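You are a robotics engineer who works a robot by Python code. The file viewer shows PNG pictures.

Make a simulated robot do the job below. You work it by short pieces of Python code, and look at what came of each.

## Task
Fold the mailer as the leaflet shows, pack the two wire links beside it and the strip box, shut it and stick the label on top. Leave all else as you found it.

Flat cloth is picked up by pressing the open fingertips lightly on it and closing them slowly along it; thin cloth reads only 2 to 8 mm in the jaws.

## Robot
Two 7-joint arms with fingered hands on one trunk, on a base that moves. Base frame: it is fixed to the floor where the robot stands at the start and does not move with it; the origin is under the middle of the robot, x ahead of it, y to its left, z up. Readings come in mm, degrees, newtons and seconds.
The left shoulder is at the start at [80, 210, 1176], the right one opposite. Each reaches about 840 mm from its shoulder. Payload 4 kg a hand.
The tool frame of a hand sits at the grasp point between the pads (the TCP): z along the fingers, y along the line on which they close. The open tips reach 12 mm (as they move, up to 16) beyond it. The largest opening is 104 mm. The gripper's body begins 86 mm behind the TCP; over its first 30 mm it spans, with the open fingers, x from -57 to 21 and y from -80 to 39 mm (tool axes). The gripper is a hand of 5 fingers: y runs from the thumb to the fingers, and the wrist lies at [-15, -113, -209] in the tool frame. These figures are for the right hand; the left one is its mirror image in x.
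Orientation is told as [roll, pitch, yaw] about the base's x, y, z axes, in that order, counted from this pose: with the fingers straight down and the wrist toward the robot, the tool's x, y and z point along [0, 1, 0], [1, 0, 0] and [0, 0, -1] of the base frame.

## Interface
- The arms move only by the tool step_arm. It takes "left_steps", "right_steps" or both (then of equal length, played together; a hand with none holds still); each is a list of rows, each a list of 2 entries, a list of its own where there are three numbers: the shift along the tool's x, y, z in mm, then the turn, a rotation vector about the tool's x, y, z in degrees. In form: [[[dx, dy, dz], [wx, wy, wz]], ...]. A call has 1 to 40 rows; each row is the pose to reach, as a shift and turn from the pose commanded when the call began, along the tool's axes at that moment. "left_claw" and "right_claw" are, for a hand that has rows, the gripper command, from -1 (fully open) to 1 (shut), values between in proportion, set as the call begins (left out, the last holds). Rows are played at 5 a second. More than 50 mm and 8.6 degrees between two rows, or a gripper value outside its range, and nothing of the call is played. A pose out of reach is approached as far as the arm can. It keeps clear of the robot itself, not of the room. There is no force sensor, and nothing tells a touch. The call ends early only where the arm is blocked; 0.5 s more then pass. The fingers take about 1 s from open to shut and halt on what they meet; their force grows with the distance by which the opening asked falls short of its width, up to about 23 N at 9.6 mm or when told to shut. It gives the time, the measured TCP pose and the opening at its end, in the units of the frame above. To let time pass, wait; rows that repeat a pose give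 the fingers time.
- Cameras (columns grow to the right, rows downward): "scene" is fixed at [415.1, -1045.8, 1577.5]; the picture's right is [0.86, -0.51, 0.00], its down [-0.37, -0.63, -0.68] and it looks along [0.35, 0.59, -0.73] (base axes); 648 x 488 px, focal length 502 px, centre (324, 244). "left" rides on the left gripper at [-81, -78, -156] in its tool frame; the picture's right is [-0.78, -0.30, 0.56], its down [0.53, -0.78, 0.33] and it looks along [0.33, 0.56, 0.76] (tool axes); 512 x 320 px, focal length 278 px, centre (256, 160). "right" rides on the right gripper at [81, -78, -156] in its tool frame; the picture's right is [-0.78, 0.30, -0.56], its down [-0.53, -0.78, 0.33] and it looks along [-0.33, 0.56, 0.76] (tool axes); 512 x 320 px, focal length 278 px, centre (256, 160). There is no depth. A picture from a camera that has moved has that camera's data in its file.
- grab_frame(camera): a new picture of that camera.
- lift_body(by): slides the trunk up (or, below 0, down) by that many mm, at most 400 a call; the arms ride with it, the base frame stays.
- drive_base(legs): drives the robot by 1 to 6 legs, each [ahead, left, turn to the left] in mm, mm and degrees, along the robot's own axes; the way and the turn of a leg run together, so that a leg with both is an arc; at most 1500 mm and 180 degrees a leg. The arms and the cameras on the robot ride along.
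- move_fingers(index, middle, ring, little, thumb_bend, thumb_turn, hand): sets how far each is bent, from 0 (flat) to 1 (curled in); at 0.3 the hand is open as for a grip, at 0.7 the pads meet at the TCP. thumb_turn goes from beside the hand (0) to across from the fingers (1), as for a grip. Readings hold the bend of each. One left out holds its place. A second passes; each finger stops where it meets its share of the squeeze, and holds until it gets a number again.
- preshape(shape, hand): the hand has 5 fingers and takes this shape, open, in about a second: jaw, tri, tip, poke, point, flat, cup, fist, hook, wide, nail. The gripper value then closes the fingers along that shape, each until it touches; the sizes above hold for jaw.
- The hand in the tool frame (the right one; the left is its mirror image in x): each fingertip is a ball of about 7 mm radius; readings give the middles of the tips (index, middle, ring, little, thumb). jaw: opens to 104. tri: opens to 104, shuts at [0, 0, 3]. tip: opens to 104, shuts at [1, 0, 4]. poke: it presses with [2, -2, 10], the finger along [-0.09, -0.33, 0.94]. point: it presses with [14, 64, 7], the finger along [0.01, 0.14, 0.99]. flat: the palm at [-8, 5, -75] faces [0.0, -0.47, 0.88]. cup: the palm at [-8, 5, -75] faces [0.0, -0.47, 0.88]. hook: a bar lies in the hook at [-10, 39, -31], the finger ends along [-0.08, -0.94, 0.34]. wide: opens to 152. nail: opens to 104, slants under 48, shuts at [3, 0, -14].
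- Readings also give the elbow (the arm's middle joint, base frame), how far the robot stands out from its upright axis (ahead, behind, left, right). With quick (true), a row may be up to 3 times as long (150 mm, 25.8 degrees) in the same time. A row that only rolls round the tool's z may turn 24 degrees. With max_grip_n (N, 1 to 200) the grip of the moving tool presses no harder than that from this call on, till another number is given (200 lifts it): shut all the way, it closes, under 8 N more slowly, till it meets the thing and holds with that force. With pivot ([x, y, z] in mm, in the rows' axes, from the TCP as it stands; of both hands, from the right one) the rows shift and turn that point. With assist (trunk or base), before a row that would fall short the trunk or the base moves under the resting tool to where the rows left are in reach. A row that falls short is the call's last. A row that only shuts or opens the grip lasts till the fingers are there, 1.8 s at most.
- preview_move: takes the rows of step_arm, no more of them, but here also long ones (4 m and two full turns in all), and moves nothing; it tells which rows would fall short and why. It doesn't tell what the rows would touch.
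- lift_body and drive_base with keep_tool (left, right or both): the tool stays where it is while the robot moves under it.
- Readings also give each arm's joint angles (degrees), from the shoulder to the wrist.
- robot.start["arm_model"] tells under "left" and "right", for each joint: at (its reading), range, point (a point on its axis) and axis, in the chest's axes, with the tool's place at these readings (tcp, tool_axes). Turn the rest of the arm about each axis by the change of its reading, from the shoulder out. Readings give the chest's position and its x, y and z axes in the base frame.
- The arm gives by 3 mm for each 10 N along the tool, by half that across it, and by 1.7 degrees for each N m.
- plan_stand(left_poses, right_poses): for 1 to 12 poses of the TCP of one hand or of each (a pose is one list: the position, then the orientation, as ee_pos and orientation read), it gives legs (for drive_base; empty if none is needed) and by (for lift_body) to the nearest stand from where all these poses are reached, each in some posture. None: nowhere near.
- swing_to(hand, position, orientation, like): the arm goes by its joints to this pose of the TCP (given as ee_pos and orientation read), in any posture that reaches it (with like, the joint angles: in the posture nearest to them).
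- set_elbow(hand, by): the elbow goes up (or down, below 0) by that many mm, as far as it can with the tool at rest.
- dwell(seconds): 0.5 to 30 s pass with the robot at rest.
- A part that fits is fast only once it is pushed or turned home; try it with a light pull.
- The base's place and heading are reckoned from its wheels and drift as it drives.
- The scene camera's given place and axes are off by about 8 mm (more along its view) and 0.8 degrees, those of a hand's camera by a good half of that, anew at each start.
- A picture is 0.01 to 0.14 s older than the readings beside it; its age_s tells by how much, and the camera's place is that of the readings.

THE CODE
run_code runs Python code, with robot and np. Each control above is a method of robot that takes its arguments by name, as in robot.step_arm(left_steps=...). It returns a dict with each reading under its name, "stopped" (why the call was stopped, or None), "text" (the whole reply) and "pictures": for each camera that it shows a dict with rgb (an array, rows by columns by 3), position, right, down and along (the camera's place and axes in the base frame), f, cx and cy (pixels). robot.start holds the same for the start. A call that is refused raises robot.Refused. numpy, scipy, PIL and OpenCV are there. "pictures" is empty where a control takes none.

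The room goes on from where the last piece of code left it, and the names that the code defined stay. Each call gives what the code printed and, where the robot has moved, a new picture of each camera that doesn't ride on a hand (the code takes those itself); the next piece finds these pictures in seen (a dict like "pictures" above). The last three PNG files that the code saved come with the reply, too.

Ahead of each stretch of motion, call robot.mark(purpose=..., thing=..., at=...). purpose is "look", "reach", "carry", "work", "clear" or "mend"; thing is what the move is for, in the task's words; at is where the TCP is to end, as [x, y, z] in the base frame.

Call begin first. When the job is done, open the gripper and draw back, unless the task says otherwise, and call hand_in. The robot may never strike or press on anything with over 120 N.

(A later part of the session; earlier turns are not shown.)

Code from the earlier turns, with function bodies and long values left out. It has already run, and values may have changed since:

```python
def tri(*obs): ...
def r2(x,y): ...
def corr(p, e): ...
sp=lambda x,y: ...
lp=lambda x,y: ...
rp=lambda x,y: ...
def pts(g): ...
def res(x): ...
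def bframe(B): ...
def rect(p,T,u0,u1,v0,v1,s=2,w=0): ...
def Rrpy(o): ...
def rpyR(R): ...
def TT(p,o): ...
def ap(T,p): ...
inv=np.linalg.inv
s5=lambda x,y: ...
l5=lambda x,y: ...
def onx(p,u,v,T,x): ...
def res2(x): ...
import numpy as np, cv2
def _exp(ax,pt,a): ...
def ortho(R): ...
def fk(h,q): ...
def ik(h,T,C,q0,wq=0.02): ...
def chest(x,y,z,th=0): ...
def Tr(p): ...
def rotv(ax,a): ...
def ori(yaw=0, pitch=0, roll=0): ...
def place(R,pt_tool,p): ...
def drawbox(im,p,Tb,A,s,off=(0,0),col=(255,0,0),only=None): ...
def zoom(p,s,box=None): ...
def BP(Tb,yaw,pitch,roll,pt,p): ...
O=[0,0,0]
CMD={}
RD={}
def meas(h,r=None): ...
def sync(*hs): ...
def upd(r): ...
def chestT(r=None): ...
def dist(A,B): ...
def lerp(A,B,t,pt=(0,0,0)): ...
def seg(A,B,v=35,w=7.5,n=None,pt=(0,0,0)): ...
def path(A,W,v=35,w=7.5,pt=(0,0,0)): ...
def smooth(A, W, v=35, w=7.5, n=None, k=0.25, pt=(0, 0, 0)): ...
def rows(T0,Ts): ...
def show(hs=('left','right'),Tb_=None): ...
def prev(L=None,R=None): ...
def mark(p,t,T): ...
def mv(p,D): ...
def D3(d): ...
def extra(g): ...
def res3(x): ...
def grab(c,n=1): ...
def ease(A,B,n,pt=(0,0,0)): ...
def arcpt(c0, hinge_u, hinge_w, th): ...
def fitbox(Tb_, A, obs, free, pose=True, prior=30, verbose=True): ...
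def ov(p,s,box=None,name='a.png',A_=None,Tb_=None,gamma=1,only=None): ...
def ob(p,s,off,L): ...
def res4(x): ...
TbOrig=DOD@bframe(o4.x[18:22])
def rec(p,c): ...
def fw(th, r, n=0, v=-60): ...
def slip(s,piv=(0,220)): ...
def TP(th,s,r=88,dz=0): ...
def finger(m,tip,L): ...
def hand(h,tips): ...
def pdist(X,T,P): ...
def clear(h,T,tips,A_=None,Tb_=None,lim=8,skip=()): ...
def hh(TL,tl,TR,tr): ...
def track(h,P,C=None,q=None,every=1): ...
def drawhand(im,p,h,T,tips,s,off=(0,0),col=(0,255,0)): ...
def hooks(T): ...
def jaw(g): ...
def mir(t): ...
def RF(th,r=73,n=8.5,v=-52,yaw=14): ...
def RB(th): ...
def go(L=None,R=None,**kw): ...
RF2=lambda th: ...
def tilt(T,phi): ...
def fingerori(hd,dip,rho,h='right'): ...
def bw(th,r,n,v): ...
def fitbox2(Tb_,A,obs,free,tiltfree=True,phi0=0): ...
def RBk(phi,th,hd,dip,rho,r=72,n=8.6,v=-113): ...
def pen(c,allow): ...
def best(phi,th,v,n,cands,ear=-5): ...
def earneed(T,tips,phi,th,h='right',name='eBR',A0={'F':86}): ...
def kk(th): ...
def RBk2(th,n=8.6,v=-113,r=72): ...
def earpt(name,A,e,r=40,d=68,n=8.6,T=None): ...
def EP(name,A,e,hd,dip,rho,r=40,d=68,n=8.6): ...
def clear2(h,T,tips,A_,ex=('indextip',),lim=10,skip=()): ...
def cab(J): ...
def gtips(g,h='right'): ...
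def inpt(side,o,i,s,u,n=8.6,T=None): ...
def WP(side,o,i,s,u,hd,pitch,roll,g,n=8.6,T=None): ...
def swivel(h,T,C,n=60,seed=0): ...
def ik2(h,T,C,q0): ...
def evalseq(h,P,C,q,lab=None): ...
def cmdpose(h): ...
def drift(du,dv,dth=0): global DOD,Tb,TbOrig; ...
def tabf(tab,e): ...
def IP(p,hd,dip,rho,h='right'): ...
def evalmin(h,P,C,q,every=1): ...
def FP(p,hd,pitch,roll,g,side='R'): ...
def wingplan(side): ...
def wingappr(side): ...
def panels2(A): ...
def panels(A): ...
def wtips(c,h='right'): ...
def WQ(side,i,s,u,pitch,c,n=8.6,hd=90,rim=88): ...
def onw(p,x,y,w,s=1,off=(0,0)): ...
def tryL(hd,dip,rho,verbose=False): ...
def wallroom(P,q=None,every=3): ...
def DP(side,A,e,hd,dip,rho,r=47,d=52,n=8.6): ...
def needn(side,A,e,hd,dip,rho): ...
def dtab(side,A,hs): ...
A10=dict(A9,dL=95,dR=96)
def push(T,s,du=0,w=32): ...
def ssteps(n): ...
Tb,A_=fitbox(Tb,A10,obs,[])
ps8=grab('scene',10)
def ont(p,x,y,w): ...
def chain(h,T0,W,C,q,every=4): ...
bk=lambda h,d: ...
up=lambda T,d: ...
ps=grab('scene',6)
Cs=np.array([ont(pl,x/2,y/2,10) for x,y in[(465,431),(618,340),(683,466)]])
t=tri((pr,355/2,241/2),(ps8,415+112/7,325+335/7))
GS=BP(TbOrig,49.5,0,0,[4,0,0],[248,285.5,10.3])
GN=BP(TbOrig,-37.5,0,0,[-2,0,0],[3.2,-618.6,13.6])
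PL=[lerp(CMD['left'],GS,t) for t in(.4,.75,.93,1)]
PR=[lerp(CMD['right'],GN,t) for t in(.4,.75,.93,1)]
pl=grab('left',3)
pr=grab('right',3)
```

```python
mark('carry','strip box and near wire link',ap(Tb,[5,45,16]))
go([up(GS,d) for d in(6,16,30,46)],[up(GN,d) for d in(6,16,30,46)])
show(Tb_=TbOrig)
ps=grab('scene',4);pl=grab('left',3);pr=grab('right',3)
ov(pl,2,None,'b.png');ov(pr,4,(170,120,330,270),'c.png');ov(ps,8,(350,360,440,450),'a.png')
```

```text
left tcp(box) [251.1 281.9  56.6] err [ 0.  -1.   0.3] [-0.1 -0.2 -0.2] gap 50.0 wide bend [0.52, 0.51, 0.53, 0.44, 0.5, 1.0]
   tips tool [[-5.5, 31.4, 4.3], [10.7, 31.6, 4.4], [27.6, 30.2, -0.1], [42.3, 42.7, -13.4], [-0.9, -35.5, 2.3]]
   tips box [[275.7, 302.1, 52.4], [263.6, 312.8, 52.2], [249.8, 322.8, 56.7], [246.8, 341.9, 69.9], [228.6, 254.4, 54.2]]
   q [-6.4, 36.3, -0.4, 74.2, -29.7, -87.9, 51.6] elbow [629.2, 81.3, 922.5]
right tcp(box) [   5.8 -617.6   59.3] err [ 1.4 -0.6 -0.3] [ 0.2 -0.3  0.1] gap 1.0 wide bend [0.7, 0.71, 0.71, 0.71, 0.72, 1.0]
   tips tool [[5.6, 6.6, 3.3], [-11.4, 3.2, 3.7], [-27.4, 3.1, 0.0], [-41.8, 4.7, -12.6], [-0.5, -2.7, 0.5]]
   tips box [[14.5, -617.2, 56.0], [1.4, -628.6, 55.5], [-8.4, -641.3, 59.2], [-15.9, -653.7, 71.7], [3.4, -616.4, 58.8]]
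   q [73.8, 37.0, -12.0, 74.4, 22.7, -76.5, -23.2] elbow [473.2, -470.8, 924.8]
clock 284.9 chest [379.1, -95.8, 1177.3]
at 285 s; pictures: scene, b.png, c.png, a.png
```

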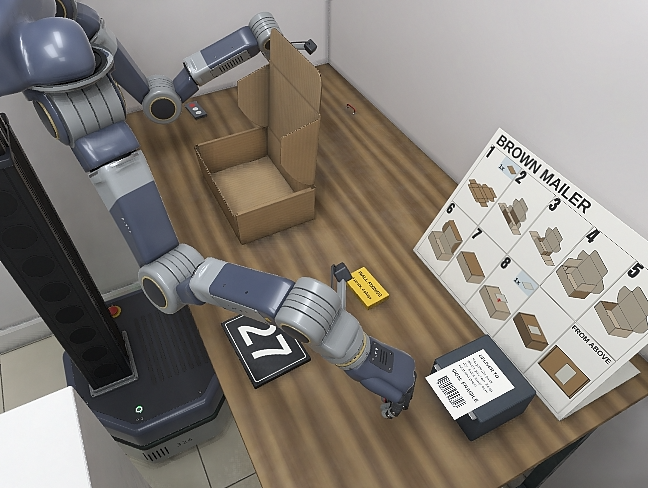

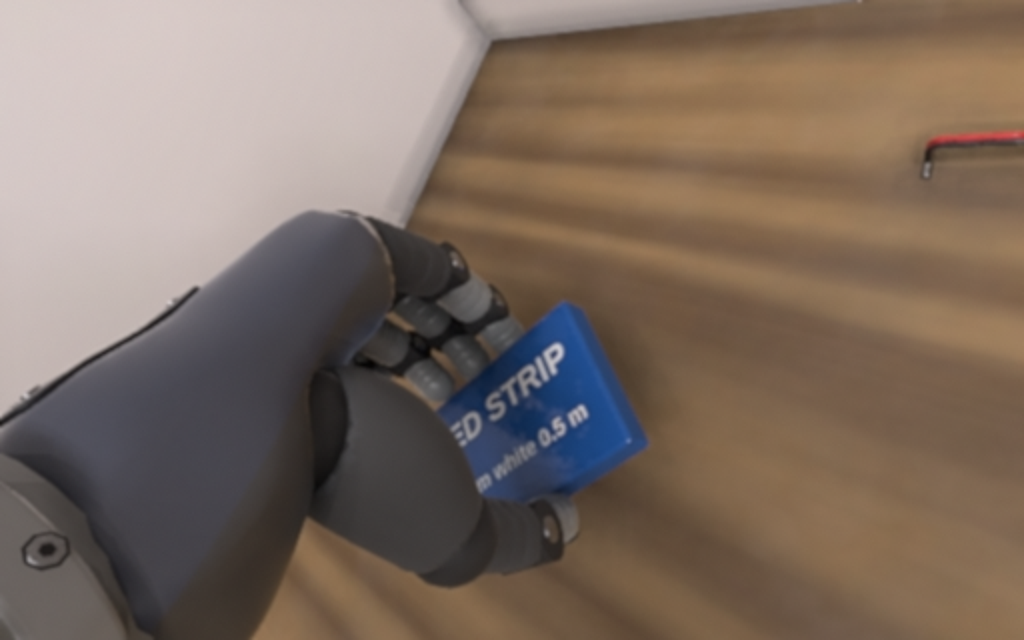

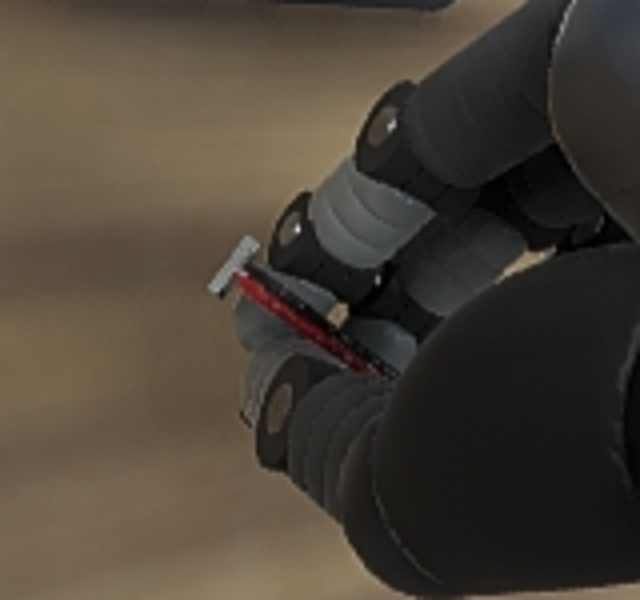

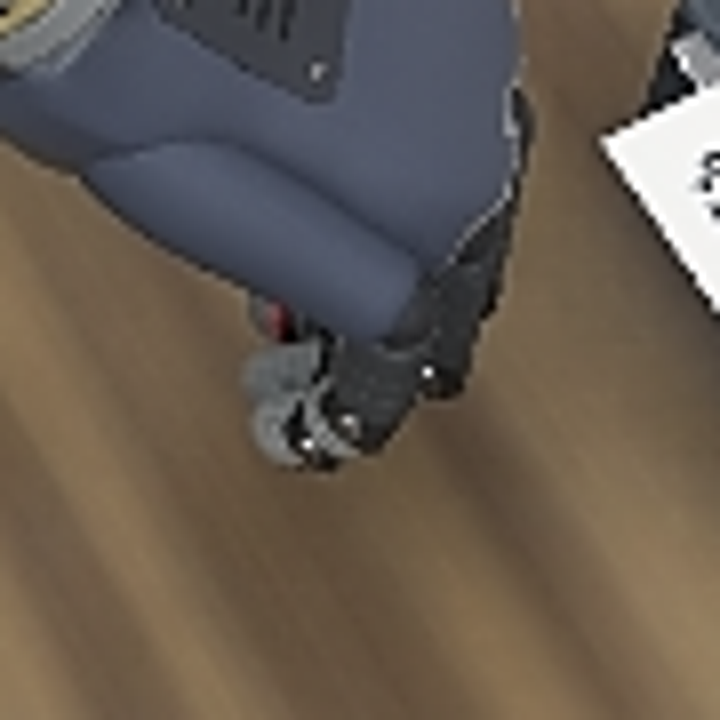

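```python
tlS=RD['r']['left_fingertips'];trN=RD['r']['right_fingertips']
PS=BP(Tb,-10,0,0,O,[8,40,14.3])
WL=[BP(TbOrig,38,0,0,O,[190,270,118]),BP(Tb,8,0,0,O,[-35,235,128]),BP(Tb,-8,0,0,O,[-50,60,128]),BP(Tb,-10,0,0,O,[-5,40,110]),up(PS,25)]
PL=smooth(CMD['left'],WL,v=34,w=6.5)+[up(PS,8),PS]
RW=BP(Tb,2,0,0,O,[-48,-300,128])
PR=smooth(CMD['right'],[BP(TbOrig,-30,0,0,O,[-10,-570,120]),RW],v=24,w=5,n=len(PL)-2)
print(len(PL),len(PR))
Sbox=np.array([[4+a*42,b*28,c] for a in(-1,0,1) for b in(-1,0,1) for c in(1,11)],float)
for i,a in enumerate(PL):
    b=PR[min(i,len(PR)-1)]
    X=ap(a,Sbox);d=min((pdist(X,Tb@Tp,P).min().round(),n) for n,(Tp,P) in panels(A10).items())
    print(i,ap(inv(Tb),a[:3,3]).round(0),clear('left',a,tlS,A10,lim=18,skip=('strip',)),d,clear('right',b,trN,A10,lim=20),hh(a,tlS,b,trN)[0])
print(clear('left',PS,wtips(.1,'left'),A10,lim=25))
evalmin('left',PL,chestT(),np.array(RD['r']['left_joint angles']),3)
prev(PL,PR)
```

```text
19 17
0 [214. 309.  80.] {} (np.float64(184.0), 'oL') {} 632
1 [188. 302.  99.] {} (np.float64(159.0), 'oL') {} 607
2 [159. 294. 111.] {} (np.float64(133.0), 'oL') {} 579
3 [127. 285. 118.] {} (np.float64(111.0), 'oL') {} 549
4 [ 95. 276. 122.] {} (np.float64(97.0), 'oL') {} 519
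5 [ 64. 266. 123.] {} (np.float64(89.0), 'oL') {} 491
6 [ 33. 253. 125.] {} (np.float64(78.0), 'oL') {} 463
7 [  4. 236. 126.] {} (np.float64(64.0), 'oL') {} 434
8 [-19. 212. 127.] {} (np.float64(45.0), 'oL') {} 400
9 [-35. 183. 128.] {} (np.float64(28.0), 'oL') {} 361
10 [-42. 151. 128.] {} (np.float64(29.0), 'iL') {} 320
11 [-44. 118. 128.] {'dL': ('middle', 16.7)} (np.float64(26.0), 'iL') {} 277
12 [-43.  84. 126.] {'dL': ('ring', 10.9)} (np.float64(24.0), 'oL') {} 234
13 [-33.  53. 121.] {'dL': ('little', 16.6)} (np.float64(30.0), 'iL') {} 193
14 [ -9.  42. 103.] {'dL': ('knuckle', 17.7)} (np.float64(32.0), 'iL') {} 171
15 [ 2. 40. 72.] {} (np.float64(35.0), 'iL') {} 162
16 [ 8. 40. 39.] {} (np.float64(25.0), 'base') {} 159
17 [ 8. 40. 22.] {'base': ('middletip', 7.9), 'table': ('middletip', 10.7)} (np.float64(8.0), 'base') {} 165
18 [ 8. 40. 14.] {'base': ('middletip', -0.1), 'table': ('middletip', 2.7)} (np.float64(0.0), 'base') {} 169
{'base': ('thumbtip', 0.3), 'B': ('ring', 21.0), 'table': ('thumbtip', 3.1)}
   0 e 0 [ -6.  34.  -1.  83. -28. -92.  45.] elb [618.  84. 917.] wr [ 872.   34. 1069.] room 142
   3 e 0 [  -7.   23.   -3.  109.  -23. -101.   31.] elb [566.  92. 893.] wr [ 771.   40. 1107.] room 137
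   6 e 0 [ -13.    9.   -3.  129.  -20. -105.   23.] elb [494. 104. 878.] wr [ 669.   40. 1114.] room 130
   9 e 0 [ -24.    1.  -13.  138.  -24. -108.   27.] elb [461. 119. 877.] wr [ 598.    0. 1117.] room 116
   12 e 0 [ -40.   11.  -15.  127.  -27. -111.   35.] elb [502.  86. 879.] wr [ 588.  -79. 1115.] room 147
   15 e 0 [-41.  12. -11. 112. -22. -94.  35.] elb [502.  83. 880.] wr [ 633. -118. 1061.] room 150
   18 e 0 [-40.   6. -10. 105. -23. -82.  38.] elb [481. 104. 877.] wr [ 639. -118. 1004.] room 130
left every row is in reach
left fingertips at the last pose, as now bent (base frame): [[776.0, -172.0, 790.0], [779.0, -155.0, 790.0], [782.0, -138.0, 794.0], [798.0, -127.0, 807.0], [713.0, -151.0, 790.0]]
right every row is in reach
right fingertips at the last pose, as now bent (base frame): [[679.0, -489.0, 905.0], [674.0, -506.0, 905.0], [675.0, -522.0, 908.0], [676.0, -537.0, 920.0], [669.0, -495.0, 907.0]]
at 285 s; pictures: scene
```

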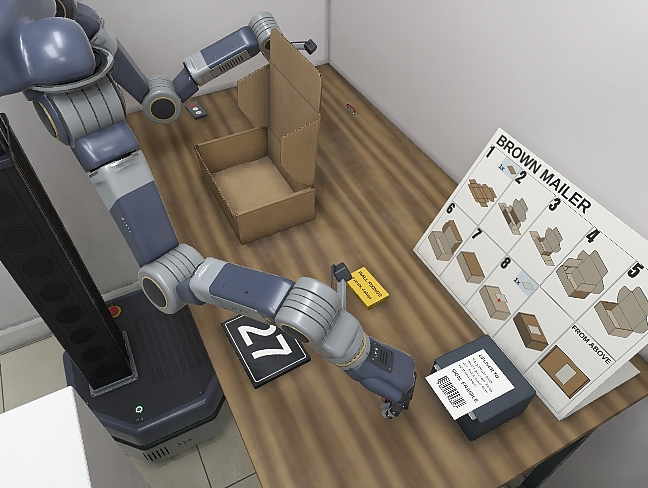

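```python
WL=[BP(TbOrig,38,2,0,O,[190,270,118]),BP(Tb,8,6,0,O,[-42,235,126]),BP(Tb,-8,7,0,O,[-58,45,126]),BP(Tb,-10,3,0,O,[-10,38,104]),up(PS,25)]
PL=smooth(CMD['left'],WL,v=34,w=6.5)+[up(PS,8),PS]
PR=smooth(CMD['right'],[BP(TbOrig,-30,0,0,O,[-10,-570,120]),RW],v=24,w=5,n=len(PL)-2)
for i,a in enumerate(PL[8:]):
    X=ap(a,Sbox);d=min((pdist(X,Tb@Tp,P).min().round(),n) for n,(Tp,P) in panels(A10).items())
    print(i,ap(inv(Tb),a[:3,3]).round(0),clear('left',a,tlS,A10,lim=22,skip=('strip',)),d)
mark('carry','strip box',PS)
go(PL,PR)
show()
ps=grab('scene',4);pl=grab('left',3);pr=grab('right',3)
ov(pl,2,None,'b.png',A10);ov(pr,2,None,'c.png',A10)
```

```text
0 [-14. 223. 125.] {} (np.float64(51.0), 'oL')
1 [-34. 198. 126.] {} (np.float64(31.0), 'oL')
2 [-46. 168. 126.] {} (np.float64(21.0), 'rL')
3 [-50. 136. 126.] {'F': ('thumbtip', 21.2), 'oL': ('thumbtip', 21.0), 'rL': ('thumbtip', 21.0)} (np.float64(22.0), 'oL')
4 [-52. 104. 126.] {'F': ('thumbtip', 20.0)} (np.float64(23.0), 'F')
5 [-51.  72. 124.] {'F': ('thumbtip', 18.5)} (np.float64(20.0), 'iL')
6 [-40.  42. 118.] {'F': ('thumbtip', 18.3)} (np.float64(23.0), 'F')
7 [-14.  39.  99.] {} (np.float64(35.0), 'iL')
8 [-1. 39. 70.] {'dL': ('knuckle', 21.0)} (np.float64(36.0), 'iL')
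9 [ 8. 40. 39.] {} (np.float64(25.0), 'base')
10 [ 8. 40. 22.] {'base': ('middletip', 7.9), 'table': ('middletip', 10.7)} (np.float64(8.0), 'base')
11 [ 8. 40. 14.] {'base': ('middletip', -0.1), 'table': ('middletip', 2.7)} (np.float64(0.0), 'base')
left tcp(box) [ 9.5 39.4 16.9] err [ 1.5 -0.6  2.6] [ 0.  -1.  -0.4] gap 50.4 wide bend [0.52, 0.52, 0.55, 0.44, 0.5, 1.0]
   tips tool [[-6.1, 30.2, 4.1], [10.9, 30.5, 4.8], [27.9, 26.9, -0.8], [42.3, 42.7, -13.4], [0.2, -36.4, 3.1]]
   tips box [[38.1, 28.0, 13.3], [41.5, 44.7, 12.7], [40.9, 62.0, 18.3], [58.8, 73.3, 31.2], [-26.3, 46.2, 13.2]]
   q [-25.9, 6.2, -25.8, 105.8, -22.1, -82.4, 39.5] elbow [486.5, 109.6, 875.7]
right tcp(box) [ -48.  -300.9  127.3] err [ 0.  -0.9 -0.7] [0.1 0.  0. ] gap 1.0 wide bend [0.7, 0.71, 0.71, 0.71, 0.72, 1.0]
   tips tool [[5.6, 6.6, 3.3], [-11.4, 3.2, 3.7], [-27.4, 3.1, 0.0], [-41.8, 4.7, -12.6], [-0.5, -2.7, 0.5]]
   tips box [[-41.6, -295.0, 124.0], [-44.4, -312.2, 123.6], [-43.9, -328.2, 127.3], [-41.8, -342.5, 139.8], [-50.7, -301.5, 126.8]]
   q [72.7, 13.1, -17.8, 126.0, 37.1, -111.0, -34.8] elbow [450.0, -358.5, 880.1]
clock 289.4 chest [376.7, -97.0, 1176.7]
at 289 s; pictures: scene, b.png, c.png
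```

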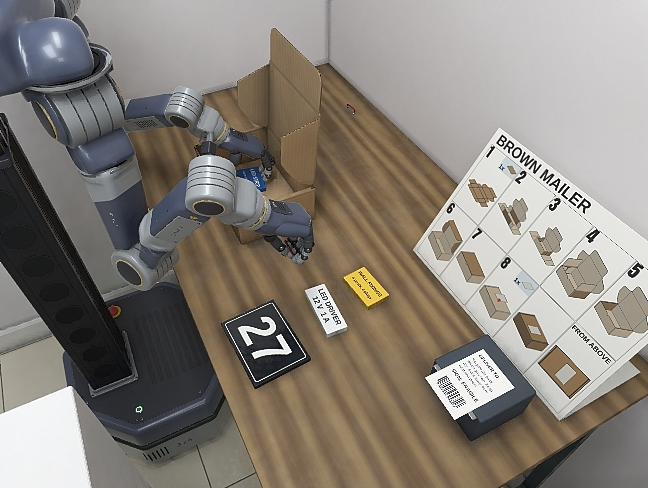

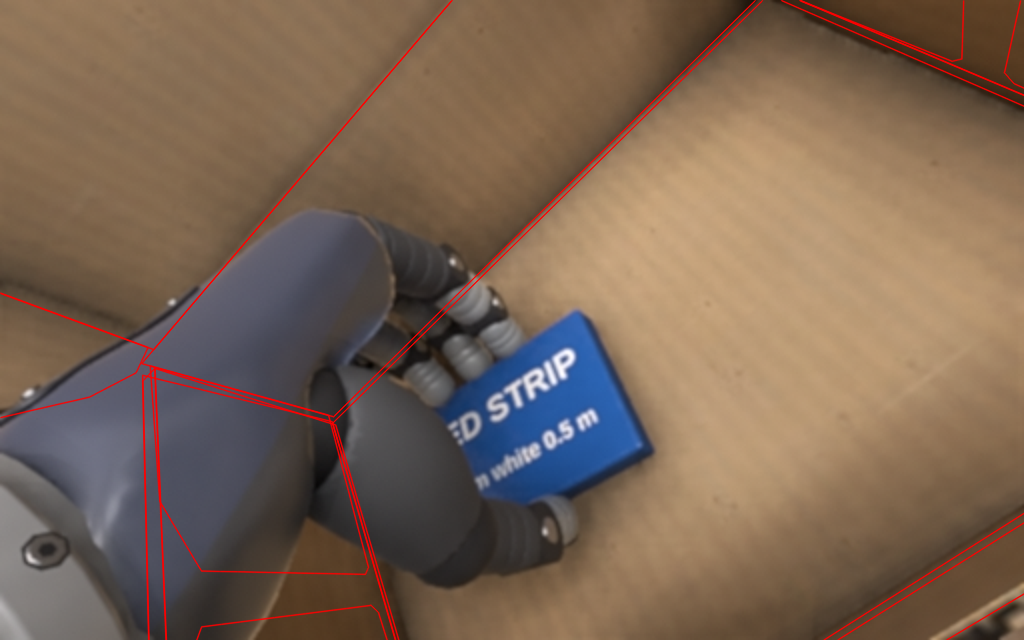

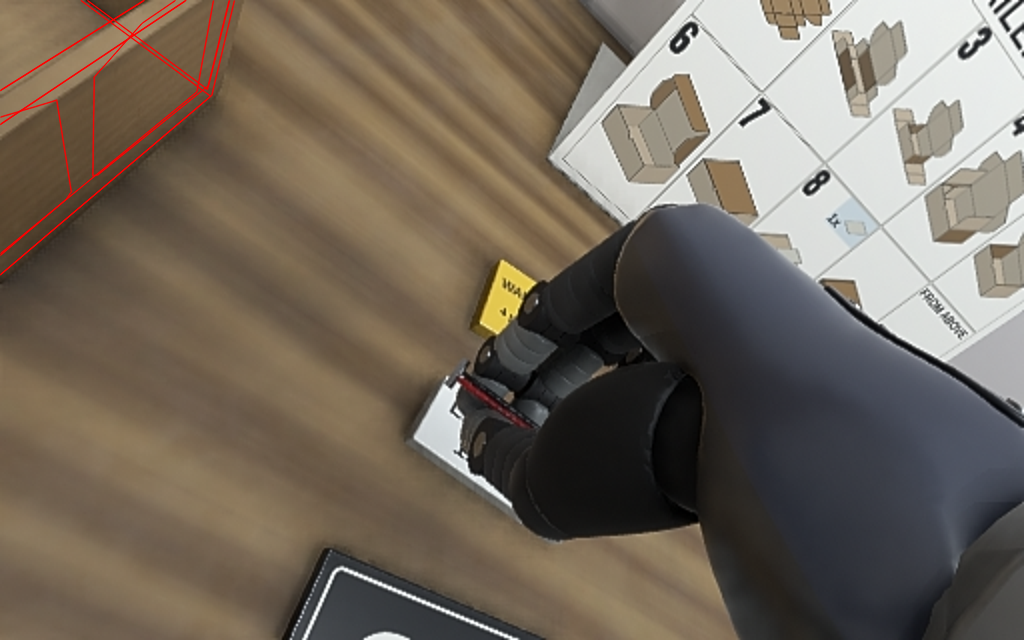

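```python
GF=BP(TbOrig,7,9,0,[2,0,0],[393.5,182.3,13.8])
WL=[up(PS,40),BP(Tb,-10,3,0,O,[-12,38,106]),BP(Tb,-8,7,0,O,[-58,45,126]),BP(Tb,0,8,0,O,[-50,245,126]),BP(TbOrig,5,10,0,O,[230,250,112]),BP(TbOrig,7,9,0,O,[375,190,85]),up(GF,40)]
PL=[PS,PS]+smooth(PS,WL,v=42,w=6.5)
PN=BP(Tb,8,0,0,O,[8,-52,15.5])
WR=[BP(Tb,6,7,0,O,[-58,-220,126]),BP(Tb,8,7,0,O,[-56,-52,126]),BP(Tb,8,3,0,O,[-10,-50,104]),up(PN,25)]
n0=6
PR=[CMD['right']]*n0+smooth(CMD['right'],WR,v=29,w=6,n=len(PL)-n0-2)+[up(PN,8),PN]
print(len(PL),len(PR))
for i,a in enumerate(PL):
    b=PR[min(i,len(PR)-1)];tl=wtips(0.1 if i<6 else 0.72,'left')
    print(i,ap(inv(Tb),a[:3,3]).round(0),clear('left',a,tl,A10,lim=18,skip=('strip',)),'|',ap(inv(Tb),b[:3,3]).round(0),clear('right',b,trN,A10,lim=18),hh(a,tl,b,trN))
evalmin('left',PL+[GF],chestT(),np.array(RD['r']['left_joint angles']),4)
evalmin('right',PR,chestT(),np.array(RD['r']['right_joint angles']),4)
prev(PL+[GF],PR)
```

```text
20 21
0 [ 8. 40. 14.] {'base': ('thumbtip', 0.3), 'table': ('thumbtip', 3.1)} | [ -48. -300.  128.] {} (169, 'cam', 'cam')
1 [ 8. 40. 14.] {'base': ('thumbtip', 0.3), 'table': ('thumbtip', 3.1)} | [ -48. -300.  128.] {} (169, 'cam', 'cam')
2 [ 5. 40. 56.] {} | [ -48. -300.  128.] {} (153, 'cam', 'cam')
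3 [-10.  39.  95.] {} | [ -48. -300.  128.] {} (143, 'cam', 'cam')
4 [-42.  44. 119.] {'F': ('thumbtip', 11.5)} | [ -48. -300.  128.] {} (145, 'cam', 'cam')
5 [-54.  83. 125.] {} | [ -48. -300.  128.] {} (181, 'cam', 'cam')
6 [-55. 125. 126.] {} | [ -51. -273.  127.] {} (193, 'cam', 'cam')
7 [-53. 167. 126.] {} | [ -54. -247.  127.] {} (207, 'cam', 'cam')
8 [-37. 205. 125.] {} | [ -56. -220.  126.] {} (218, 'cam', 'cam')
9 [ -7. 234. 124.] {} | [ -57. -193.  126.] {} (223, 'cam', 'cam')
10 [ 31. 251. 122.] {} | [ -57. -166.  126.] {} (222, 'cam', 'cam')
11 [ 71. 261. 120.] {} | [ -57. -139.  126.] {} (221, 'cam', 'cam')
12 [113. 267. 117.] {} | [ -57. -113.  126.] {} (224, 'cam', 'cam')
13 [155. 269. 114.] {} | [-54. -86. 125.] {} (232, 'cam', 'cam')
14 [196. 269. 111.] {} | [-46. -61. 121.] {} (227, 'cam', 'knuckle')
15 [238. 265. 106.] {} | [-26. -51. 111.] {} (225, 'cam', 'knuckle')
16 [278. 255. 101.] {} | [ -9. -51.  91.] {'dR': ('knuckle', 15.1)} (232, 'cam', 'knuckle')
17 [316. 239.  93.] {} | [  1. -51.  66.] {'dR': ('knuckle', 13.9)} (245, 'cam', 'knuckle')
18 [353. 223.  82.] {} | [  8. -52.  40.] {'dR': ('knuckle', 15.2)} (261, 'cam', 'knuckle')
19 [380. 210.  54.] {} | [  8. -52.  24.] {'base': ('middletip', 9.8), 'table': ('middletip', 12.6)} (271, 'cam', 'knuckle')
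   0 e 0 [-26.   7. -25. 105. -21. -83.  40.] elb [487. 108. 877.] wr [ 639. -118. 1004.] room 126
   4 e 0 [ -35.   12.  -29.  122.  -30. -104.   42.] elb [508.  89. 880.] wr [ 569. -110. 1096.] room 143
   8 e 0 [-21. -14. -10. 143. -22. -88.  21.] elb [385. 151. 891.] wr [ 571.   35. 1097.] room 90
   12 e 0 [ -8.  10.   5. 119.  -5. -84.   4.] elb [501. 100. 878.] wr [ 718.   78. 1086.] room 133
   16 e 0 [ -7.  35.   4.  81.  -9. -70.   8.] elb [620.  78. 920.] wr [ 880.   50. 1068.] room 148
   20 e 0 [ -9.  52.   2.  35. -18. -43.  23.] elb [687.  57. 978.] wr [981.  -3. 983.] room 165
   0 e 0 [  76.   13.  -23.  126.   38. -110.  -34.] elb [ 443. -362.  881.] wr [ 558. -508. 1117.] room 228
   4 e 0 [  92.   16.  -40.  126.   41. -107.  -30.] elb [ 421. -376.  884.] wr [ 558. -508. 1117.] room 210
   8 e 0 [  90.   -6.  -38.  139.   33. -106.  -41.] elb [ 432. -261.  880.] wr [ 535. -435. 1103.] room 280
   12 e 7 [ 72. -35. -47. 147.   5. -89. -45.] elb [ 382. -135.  940.] wr [ 543. -335. 1097.] room 350
   16 e 0 [ 73. -42. -68. 134. -18. -78. -36.] elb [ 377. -114.  958.] wr [ 604. -273. 1075.] room 351
   20 e 0 [ 72. -40. -58. 122. -12. -66. -37.] elb [ 376. -121.  952.] wr [ 629. -275. 1005.] room 351
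left every row is in reach
left fingertips at the last pose, as now bent (base frame): [[1158.0, -14.0, 796.0], [1157.0, 3.0, 796.0], [1152.0, 20.0, 801.0], [1165.0, 36.0, 815.0], [1092.0, -12.0, 786.0]]
right right hand would fall short: row 11, 12, 13, 14, 15, 16, 17 (row 11: the arm would meet the robot's body; short by 13.0 mm and 0.0 degrees; another posture of the arm reaches the last pose; with assist the robot looks for a place from which the rows are in reach)
right fingertips at the last pose, as now bent (base frame): [[747.0, -244.0, 792.0], [745.0, -261.0, 792.0], [747.0, -277.0, 795.0], [749.0, -292.0, 807.0], [738.0, -251.0, 794.0]]
at 289 s; pictures: scene
```

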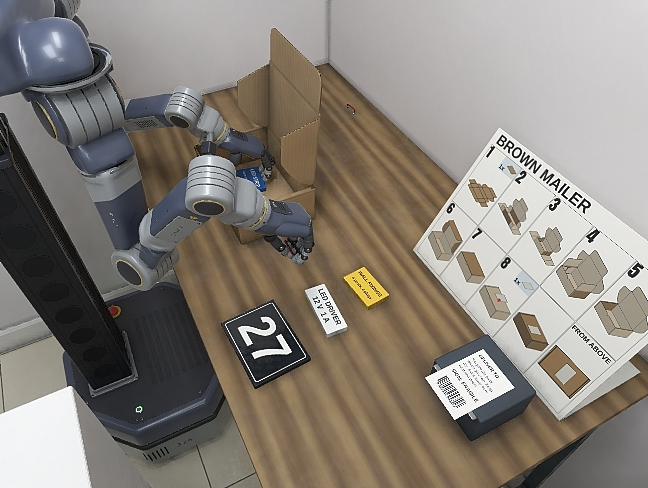

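```python
WL=[up(PS,40),BP(Tb,-10,2,0,O,[-8,38,110]),BP(Tb,-8,5,0,O,[-50,45,130]),BP(Tb,0,5,0,O,[-42,245,126]),BP(TbOrig,5,9,0,O,[230,250,112]),BP(TbOrig,7,9,0,O,[375,190,85]),up(GF,36)]
PL=smooth(PS,WL,v=40,w=6.5)
for i,a in enumerate(PL):
    tl=wtips(0.1 if i<3 else 0.4 if i<5 else 0.72,'left');c=clear('left',a,tl,A10,lim=20,skip=('strip',))
    if c: print(i,ap(inv(Tb),a[:3,3]).round(0),c)
prev(PL+[GF])
mark('clear','strip box',up(PS,100))
go([PS,up(PS,2)]+PL[:2],None,lc=0.12)
mark('reach','far wire link',GF)
go(PL[2:],None,lc=0.72)
show(['left'],TbOrig)
ps=grab('scene',4);pl=grab('left',4)
ov(pl,2,None,'b.png');ov(ps,2,None,'a.png',A10)
```

```text
1 [-3. 39. 92.] {'dL': ('knuckle', 19.9)}
2 [-29.  42. 120.] {'F': ('thumbtip', 18.2)}
3 [-44.  74. 127.] {'dL': ('ring', 19.8)}
4 [-47. 113. 128.] {'dL': ('middle', 20.0)}
left every row is in reach
left fingertips at the last pose, as now bent (base frame): [[1158.0, -14.0, 796.0], [1157.0, 3.0, 796.0], [1152.0, 20.0, 801.0], [1165.0, 36.0, 815.0], [1092.0, -12.0, 786.0]]
left tcp(box) [391.4 179.6  51.7] err [-2.4 -0.7  1.9] [ 0.  -0.3 -0.3] gap 23.2 wide bend [0.62, 0.62, 0.61, 0.62, 0.61, 1.0]
   tips tool [[-5.8, 16.8, 4.3], [10.5, 18.3, 4.5], [27.4, 19.0, 0.9], [41.8, 20.3, -11.8], [0.6, -18.7, 2.9]]
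   tips box [[409.2, 175.9, 50.2], [408.8, 192.3, 50.2], [406.9, 209.1, 53.9], [404.5, 223.3, 66.6], [373.4, 178.1, 45.8]]
   q [-7.8, 51.4, -2.2, 43.8, -13.4, -50.9, 21.1] elbow [687.9, 68.1, 975.8]
clock 295.4 chest [378.1, -96.0, 1176.6]
at 295 s; pictures: scene, b.png, a.png
```

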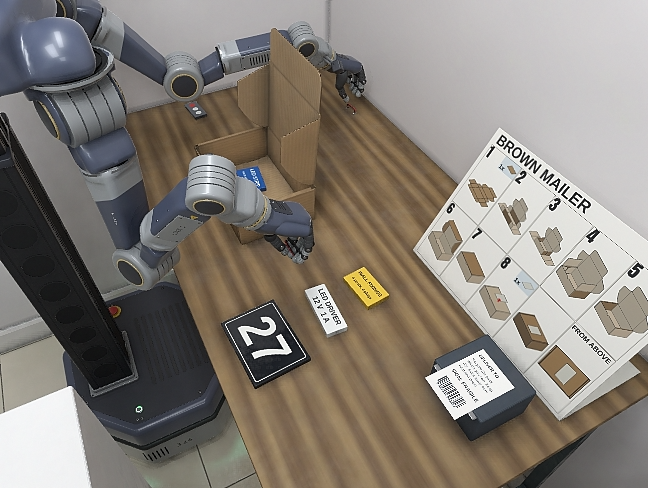

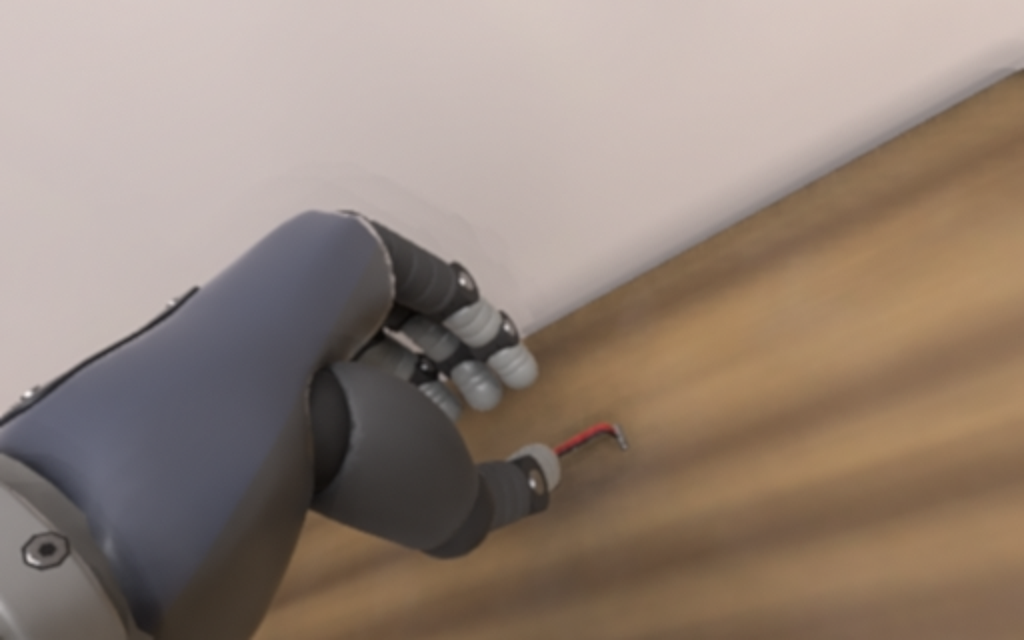

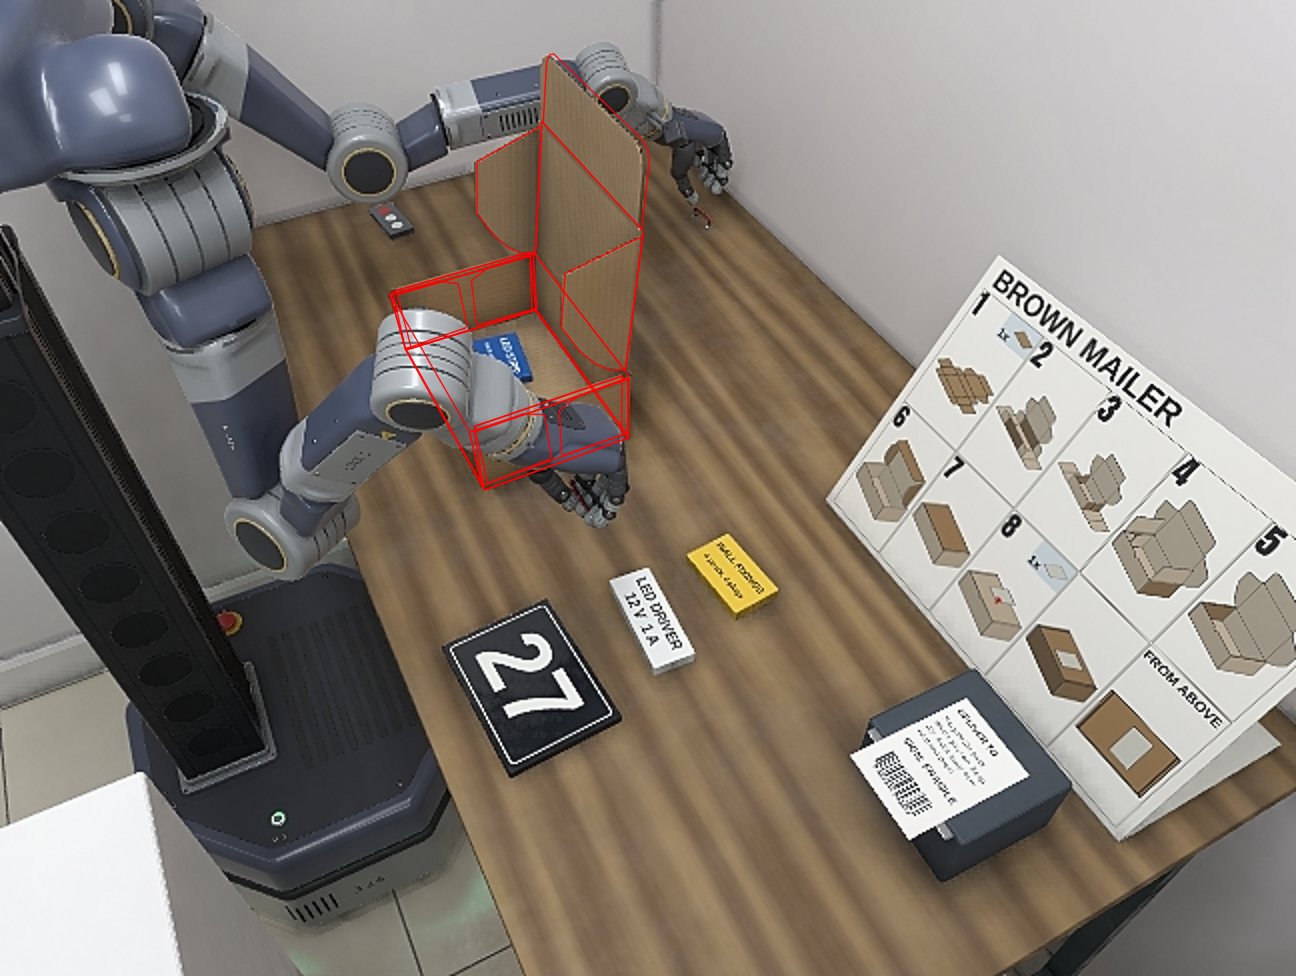

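```python
print('foot',ont(pl,622/2,437/2,1),ont(pl,626/2,448/2,1),ont(pl,617/2,426/2,1))
for w in(11,13,15): print(w,ont(pl,605/2,428/2,w).round(1),ont(pl,560/2,450/2,w).round(1))
ov(pl,10,(260,195,330,245),'a.png')
```

```text
foot [396.86 163.98   1.  ] [391.87 163.5    1.  ] [402.16 164.89   1.  ]
11 [398.1 165.9  11. ] [396.9 187.4  11. ]
13 [397.  165.1  13. ] [395.8 186.3  13. ]
15 [396.  164.2  15. ] [394.8 185.2  15. ]
at 295 s; pictures: a.png
```

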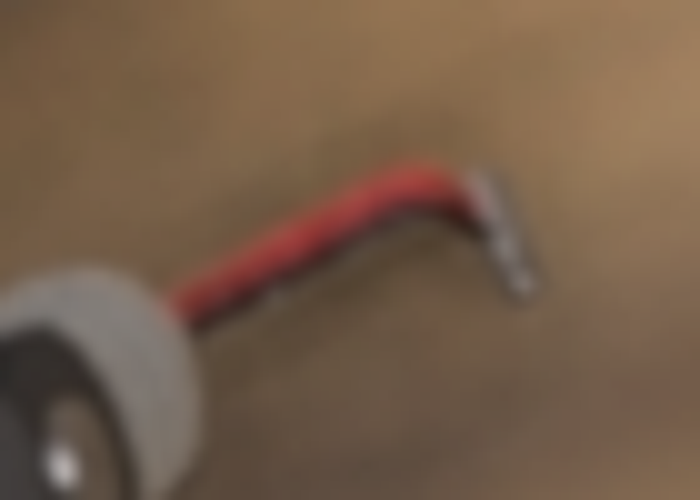

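```python
GF=BP(TbOrig,7,9,0,[2,0,0],[396,182.7,13.3])
mark('reach','far wire link',GF)
go([lerp(CMD['left'],GF,t) for t in(.45,.8,.95,1)],None)
show(['left'],TbOrig)
pl=grab('left',3);ov(pl,4,(200,120,360,270),'a.png')
go([GF],None,lc=1,max_grip_n=8)
pl=grab('left',3);ov(pl,4,(200,120,360,270),'b.png')
mark('carry','far wire link',ap(Tb,[8,-20,16]))
go([Tr(TbOrig[:3,:3]@np.array([-0.25*d,0,d]))@GF for d in(6,16,30,46)],None)
show(['left'],TbOrig)
pl=grab('left',3);ov(pl,4,(200,120,360,270),'c.png')
```

```text
left tcp(box) [397.3 180.7  16.2] err [ 1.1 -0.   2.9] [ 0.2 -0.5 -0.3] gap 20.3 wide bend [0.62, 0.62, 0.61, 0.62, 0.63, 1.0]
   tips tool [[-5.8, 16.8, 4.3], [10.5, 18.3, 4.5], [27.4, 19.0, 0.9], [41.8, 20.3, -11.8], [-0.4, -17.7, 3.1]]
   tips box [[415.2, 177.0, 14.7], [414.8, 193.3, 14.8], [412.9, 210.1, 18.5], [410.4, 224.3, 31.3], [380.5, 178.3, 10.2]]
   q [-7.8, 51.8, -2.5, 36.2, -15.0, -43.7, 23.8] elbow [688.8, 65.6, 977.6]
clock 297.0 chest [378.5, -96.0, 1176.6]
left tcp(box) [384.6 180.4  60.9] err [-0.1 -0.3  1.6] [ 0.2 -0.5 -0.3] gap 0.6 wide bend [0.7, 0.71, 0.71, 0.71, 0.73, 1.0]
   tips tool [[-6.5, 8.4, 3.6], [11.0, 6.0, 2.6], [28.0, 3.3, 0.0], [42.8, 5.5, -12.6], [0.2, -1.8, 1.7]]
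   tips box [[394.2, 175.0, 58.7], [389.6, 192.1, 59.3], [384.6, 208.6, 61.5], [382.9, 223.3, 74.3], [383.1, 180.5, 58.9]]
   q [-8.0, 50.0, -2.2, 47.9, -13.2, -53.4, 20.6] elbow [680.7, 66.2, 966.5]
clock 300.3 chest [379.3, -95.9, 1176.2]
at 300 s; pictures: scene, a.png, b.png, c.png
```

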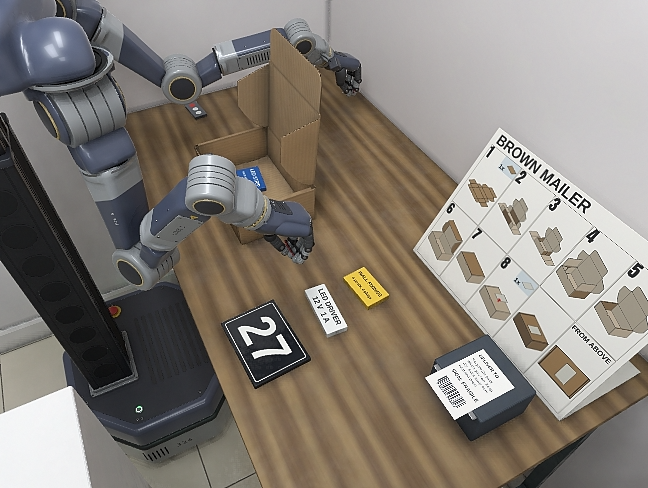

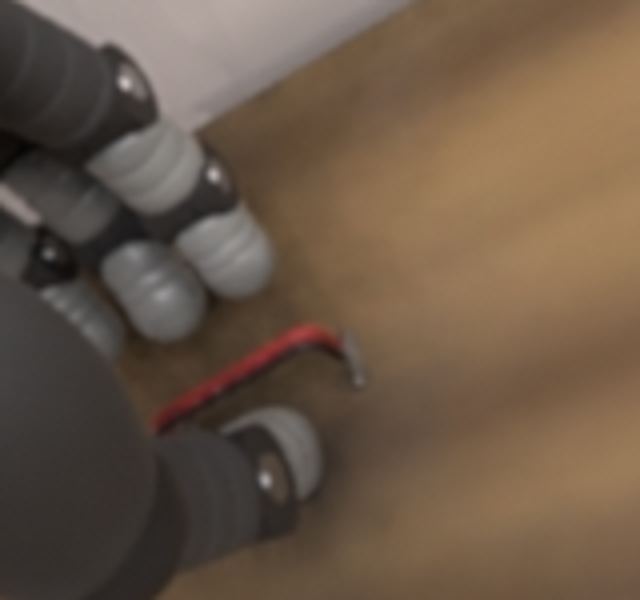

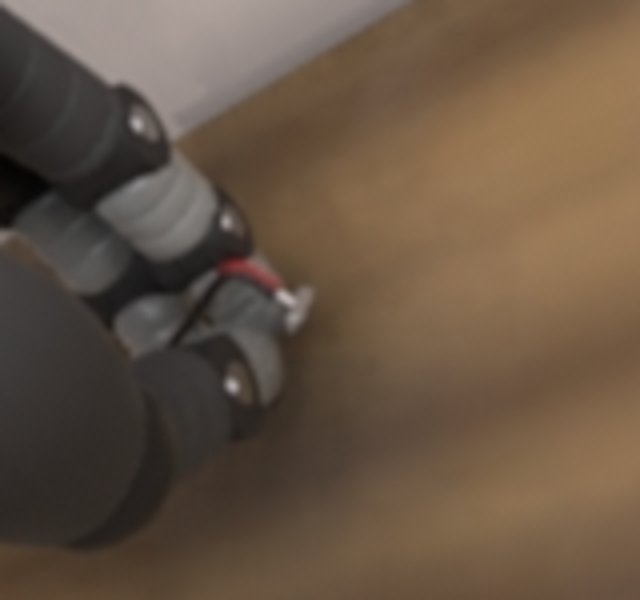

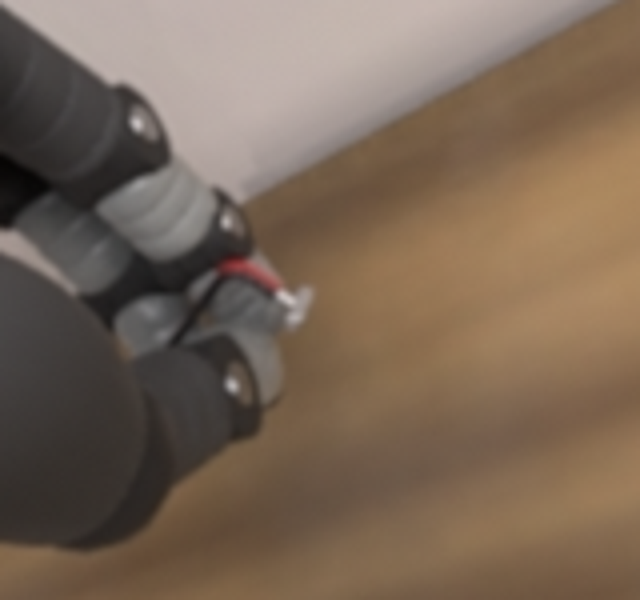

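```python
def AB(th,t,B=89): return dict(A10,B=B,lid=th-B,tuck=t)
def lidpt(A,a,n,v=0): return ap(panels(A)['lid'][0],[344-a,v,-n])
def tuckpt(A,d,n,v=0): return ap(panels(A)['tuck'][0],[344+d,v,-n])
for th,t in((82.5,3),(82.5,105),(152,104),(180,90)): print(th,t,lidpt(AB(th,t),0,0).round(0),tuckpt(AB(th,t),82,0).round(0),lidpt(AB(th,t),169,0).round(0))
VC=-20
def P1(th,t,pitch,d=62,yaw=0): return BP(Tb,yaw,pitch,0,[0,0,3],tuckpt(AB(th,t),d,0,VC))
ph1=[P1(82.5,3,12),P1(82,30,30),P1(80,60,48),P1(78,85,62),P1(76,105,70)]
ph2=[BP(Tb,0,p,0,O,[u,VC,w]) for u,w,p in((70,255,-5),(-50,210,-4),(-48,165,8),(-35,135,10),(-35,118,13),(-70,100,5))]
def RIM(dw=0,roll=-25,u=-10): return BP(Tb,-3,0,roll,[0,-47,3.5],[u-47,135,99.5+dw])
print(ap(inv(Tb)@RIM(),wtips(-0.05,'left')).round(1))
LB=BP(TbOrig,-10,58,0,O,[82,-672,74])
def ev(h,P,C,q=None,lab=''):
    q=np.array(RD['r'][h+'_joint angles']) if q is None else q;out=[];T0=None
    for T in P:
        for S in (seg(T0,T,60,12) if T0 is not None else [T,T,T]): q,e,J=ik(h,S,C,q)
        T0=T;out.append((round(e),int(q[3]),int(q[5]),ap(inv(C),J[3]).round(0).astype(int).tolist(),int(ap(inv(C),J[5])[0])))
    print(lab,out);return q
for cu,cv,dz in((-460,0,200),(-480,0,150),(-500,-10,120)):
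    print('--',cu,cv,dz)
    C0=Tb@chest(cu,cv,396,0);Cz=Tb@chest(cu,cv,396+dz,0)
    ev('left',[BP(Tb,-8,3,0,O,[-42,200,126]),BP(Tb,-8,3,0,O,[-42,20,126]),BP(Tb,-8,0,0,O,[8,-20,16]),RIM()],C0,lab='L')
    ev('left',[RIM()],Cz,lab='Lz')
    q=ev('right',[BP(Tb,8,3,0,O,[-42,-200,126]),BP(Tb,8,3,0,O,[-42,-52,126]),PN],C0,lab='R')
    q=ev('right',ph1,Cz,q,'ph1');q=ev('right',ph2,Cz,q,'ph2')
    ev('right',[LB],C0,q,'label')
```

```text
82.5 3 [112.   0. 259.] [118.   0. 341.] [89.  0. 91.]
82.5 105 [112.   0. 259.] [ 30.   0. 248.] [89.  0. 91.]
152 104 [-60.   0. 171.] [-80.   0.  91.] [89.  0. 91.]
180 90 [-80.   0.  91.] [-80.   0.   9.] [89.  0. 91.]
[[ 34.  124.7 101.9]
 [ 35.5 139.9  94.4]
 [ 36.7 156.3  91.2]
 [ 39.  175.1  96.5]
 [-66.1 135.6  99.8]]
-- -460 0 200
L [(0, 127, -97, [107, 210, -299], 297), (0, 117, -98, [148, 186, -291], 297), (0, 92, -77, [146, 186, -292], 357), (0, 115, -89, [110, 209, -299], 342)]
Lz [(0, 86, -52, [43, 209, -299], 342)]
R [(0, 127, -96, [103, -250, -296], 297), (0, 120, -99, [169, -250, -283], 297), (0, 100, -76, [137, -247, -292], 357)]
ph1 [(0, 89, -80, [254, -235, -241], 421), (0, 100, -65, [170, -241, -284], 345), (0, 96, -41, [72, -224, -300], 297), (0, 83, -41, [47, -218, -299], 284), (0, 70, -53, [69, -223, -300], 290)]
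ph2 [(0, 84, -87, [234, -214, -256], 435), (0, 104, -86, [114, -222, -298], 311), (0, 100, -63, [43, -222, -298], 270), (0, 93, -55, [43, -222, -298], 276), (0, 90, -49, [32, -222, -296], 267), (0, 91, -54, [23, -222, -295], 258)]
label [(0, 40, 49, [119, -371, -250], 287)]
-- -480 0 150
L [(0, 123, -96, [124, 212, -297], 317), (0, 113, -97, [160, 183, -288], 317), (0, 89, -76, [160, 181, -288], 377), (0, 111, -88, [128, 209, -296], 362)]
Lz [(0, 92, -60, [66, 209, -300], 362)]
R [(0, 123, -94, [120, -261, -293], 317), (0, 117, -97, [183, -251, -278], 317), (0, 96, -75, [156, -249, -287], 377)]
ph1 [(0, 87, -85, [287, -227, -214], 441), (0, 100, -72, [217, -241, -264], 365), (0, 100, -49, [121, -237, -296], 317), (0, 90, -39, [74, -226, -300], 304), (0, 79, -47, [82, -230, -299], 310)]
ph2 [(0, 83, -93, [271, -213, -230], 455), (0, 105, -95, [167, -224, -286], 331), (0, 104, -73, [84, -223, -300], 290), (0, 99, -64, [74, -223, -300], 296), (0, 96, -58, [57, -222, -299], 287), (0, 97, -63, [48, -221, -299], 278)]
label [(0, 36, -59, [198, -341, -242], 307)]
-- -500 -10 120
L [(0, 119, -96, [142, 214, -294], 337), (0, 111, -95, [169, 183, -285], 337), (0, 86, -75, [170, 180, -284], 397), (0, 106, -88, [147, 211, -293], 382)]
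Lz [(0, 93, -66, [93, 209, -300], 382)]
R [(0, 119, -93, [138, -269, -288], 337), (0, 112, -96, [201, -248, -271], 337), (0, 91, -75, [179, -248, -280], 397)]
ph1 [(0, 82, -86, [311, -215, -189], 461), (0, 97, -75, [253, -235, -242], 385), (0, 99, -56, [171, -243, -283], 337), (0, 91, -46, [124, -243, -295], 324), (0, 80, -51, [131, -250, -293], 330)]
ph2 [(0, 78, -94, [300, -210, -202], 475), (0, 103, -100, [214, -225, -267], 351), (0, 104, -81, [136, -230, -294], 310), (0, 98, -72, [122, -230, -296], 316), (0, 97, -65, [100, -228, -299], 307), (0, 98, -71, [91, -227, -299], 298)]
label [(0, 35, -58, [213, -334, -237], 327)]
at 300 s; pictures: none, as the robot has not moved
```

```python
ph2[0]=BP(Tb,0,0,0,O,[65,VC,255]);ph2[1]=BP(Tb,0,0,0,O,[-50,VC,210])
LB=BP(TbOrig,-20,58,0,O,[82,-672,74])
for cu,cv,dz in((-490,-25,0),(-490,-25,60),(-520,-25,0)):
    print('--',cu,cv,dz)
    Cz=Tb@chest(cu,cv,396+dz,0)
    ev('left',[BP(Tb,-8,3,0,O,[-42,200,126]),BP(Tb,-8,3,0,O,[-42,20,126]),BP(Tb,-8,0,0,O,[8,-20,16]),RIM()],Cz,lab='L')
    q=ev('right',[BP(Tb,8,3,0,O,[-42,-200,126]),BP(Tb,8,3,0,O,[-42,-52,126]),PN],Cz,lab='R')
    q=ev('right',ph1,Cz,q,'ph1');q=ev('right',ph2,Cz,q,'ph2')
    ev('right',[LB],Cz,q,'label')
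print(ap(inv(Tb),chestT()[:3,3]))
```

```text
-- -490 -25 0
L [(0, 120, -97, [136, 215, -295], 327), (0, 114, -96, [158, 189, -289], 327), (0, 90, -75, [157, 187, -289], 387), (0, 108, -90, [140, 213, -294], 372)]
R [(0, 121, -94, [133, -264, -290], 327), (0, 112, -97, [204, -243, -270], 327), (0, 92, -76, [179, -245, -280], 387)]
ph1 [(0, 79, -100, [355, -187, -114], 451), (0, 98, -93, [326, -213, -169], 375), (0, 107, -79, [275, -243, -224], 327), (0, 105, -66, [226, -264, -255], 314), (0, 98, -63, [210, -276, -261], 320)]
ph2 [(0, 83, -105, [350, -221, -125], 441), (0, 108, -107, [353, -287, -90], 326), (0, 112, -101, [344, -300, -105], 300), (0, 109, -96, [337, -306, -116], 306), (0, 109, -94, [333, -308, -124], 297), (0, 111, -96, [328, -306, -136], 288)]
label [(14, 56, -42, [93, -483, -121], 328)]
-- -490 -25 60
L [(0, 116, -83, [86, 209, -300], 327), (0, 110, -83, [114, 203, -298], 327), (0, 82, -64, [139, 192, -294], 387), (0, 102, -78, [107, 210, -299], 372)]
R [(0, 116, -81, [82, -231, -299], 327), (0, 108, -85, [155, -246, -288], 327), (0, 84, -65, [161, -248, -286], 387)]
ph1 [(0, 82, -94, [337, -203, -152], 451), (0, 99, -86, [296, -227, -205], 375), (0, 104, -71, [233, -251, -254], 327), (0, 99, -59, [184, -264, -275], 314), (0, 90, -60, [181, -273, -275], 320)]
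ph2 [(0, 85, -100, [322, -217, -174], 441), (0, 107, -109, [278, -242, -221], 326), (0, 109, -97, [235, -262, -250], 300), (0, 105, -89, [218, -269, -259], 306), (0, 104, -85, [200, -273, -267], 297), (0, 105, -89, [189, -269, -272], 288)]
label [(0, 36, 37, [113, -369, -251], 325)]
-- -520 -25 0
L [(0, 114, -95, [159, 218, -289], 357), (0, 108, -94, [177, 185, -282], 357), (0, 83, -73, [179, 181, -281], 417), (0, 101, -88, [165, 214, -288], 402)]
R [(0, 115, -92, [158, -273, -282], 357), (0, 107, -94, [219, -241, -263], 357), (0, 86, -73, [202, -242, -271], 417)]
ph1 [(0, 71, -95, [359, -184, -103], 481), (0, 92, -88, [330, -211, -163], 405), (0, 102, -74, [280, -238, -220], 357), (0, 100, -61, [232, -256, -253], 344), (0, 93, -58, [217, -266, -260], 350)]
ph2 [(0, 76, -102, [346, -193, -135], 471), (0, 102, -112, [329, -246, -161], 356), (0, 107, -102, [303, -269, -189], 330), (0, 104, -96, [289, -278, -202], 336), (0, 104, -92, [277, -284, -212], 327), (0, 106, -97, [269, -280, -220], 318)]
label [(0, 46, 25, [112, -385, -241], 355)]
[-361.73   82.57  396.2 ]
at 300 s; pictures: none, as the robot has not moved
```

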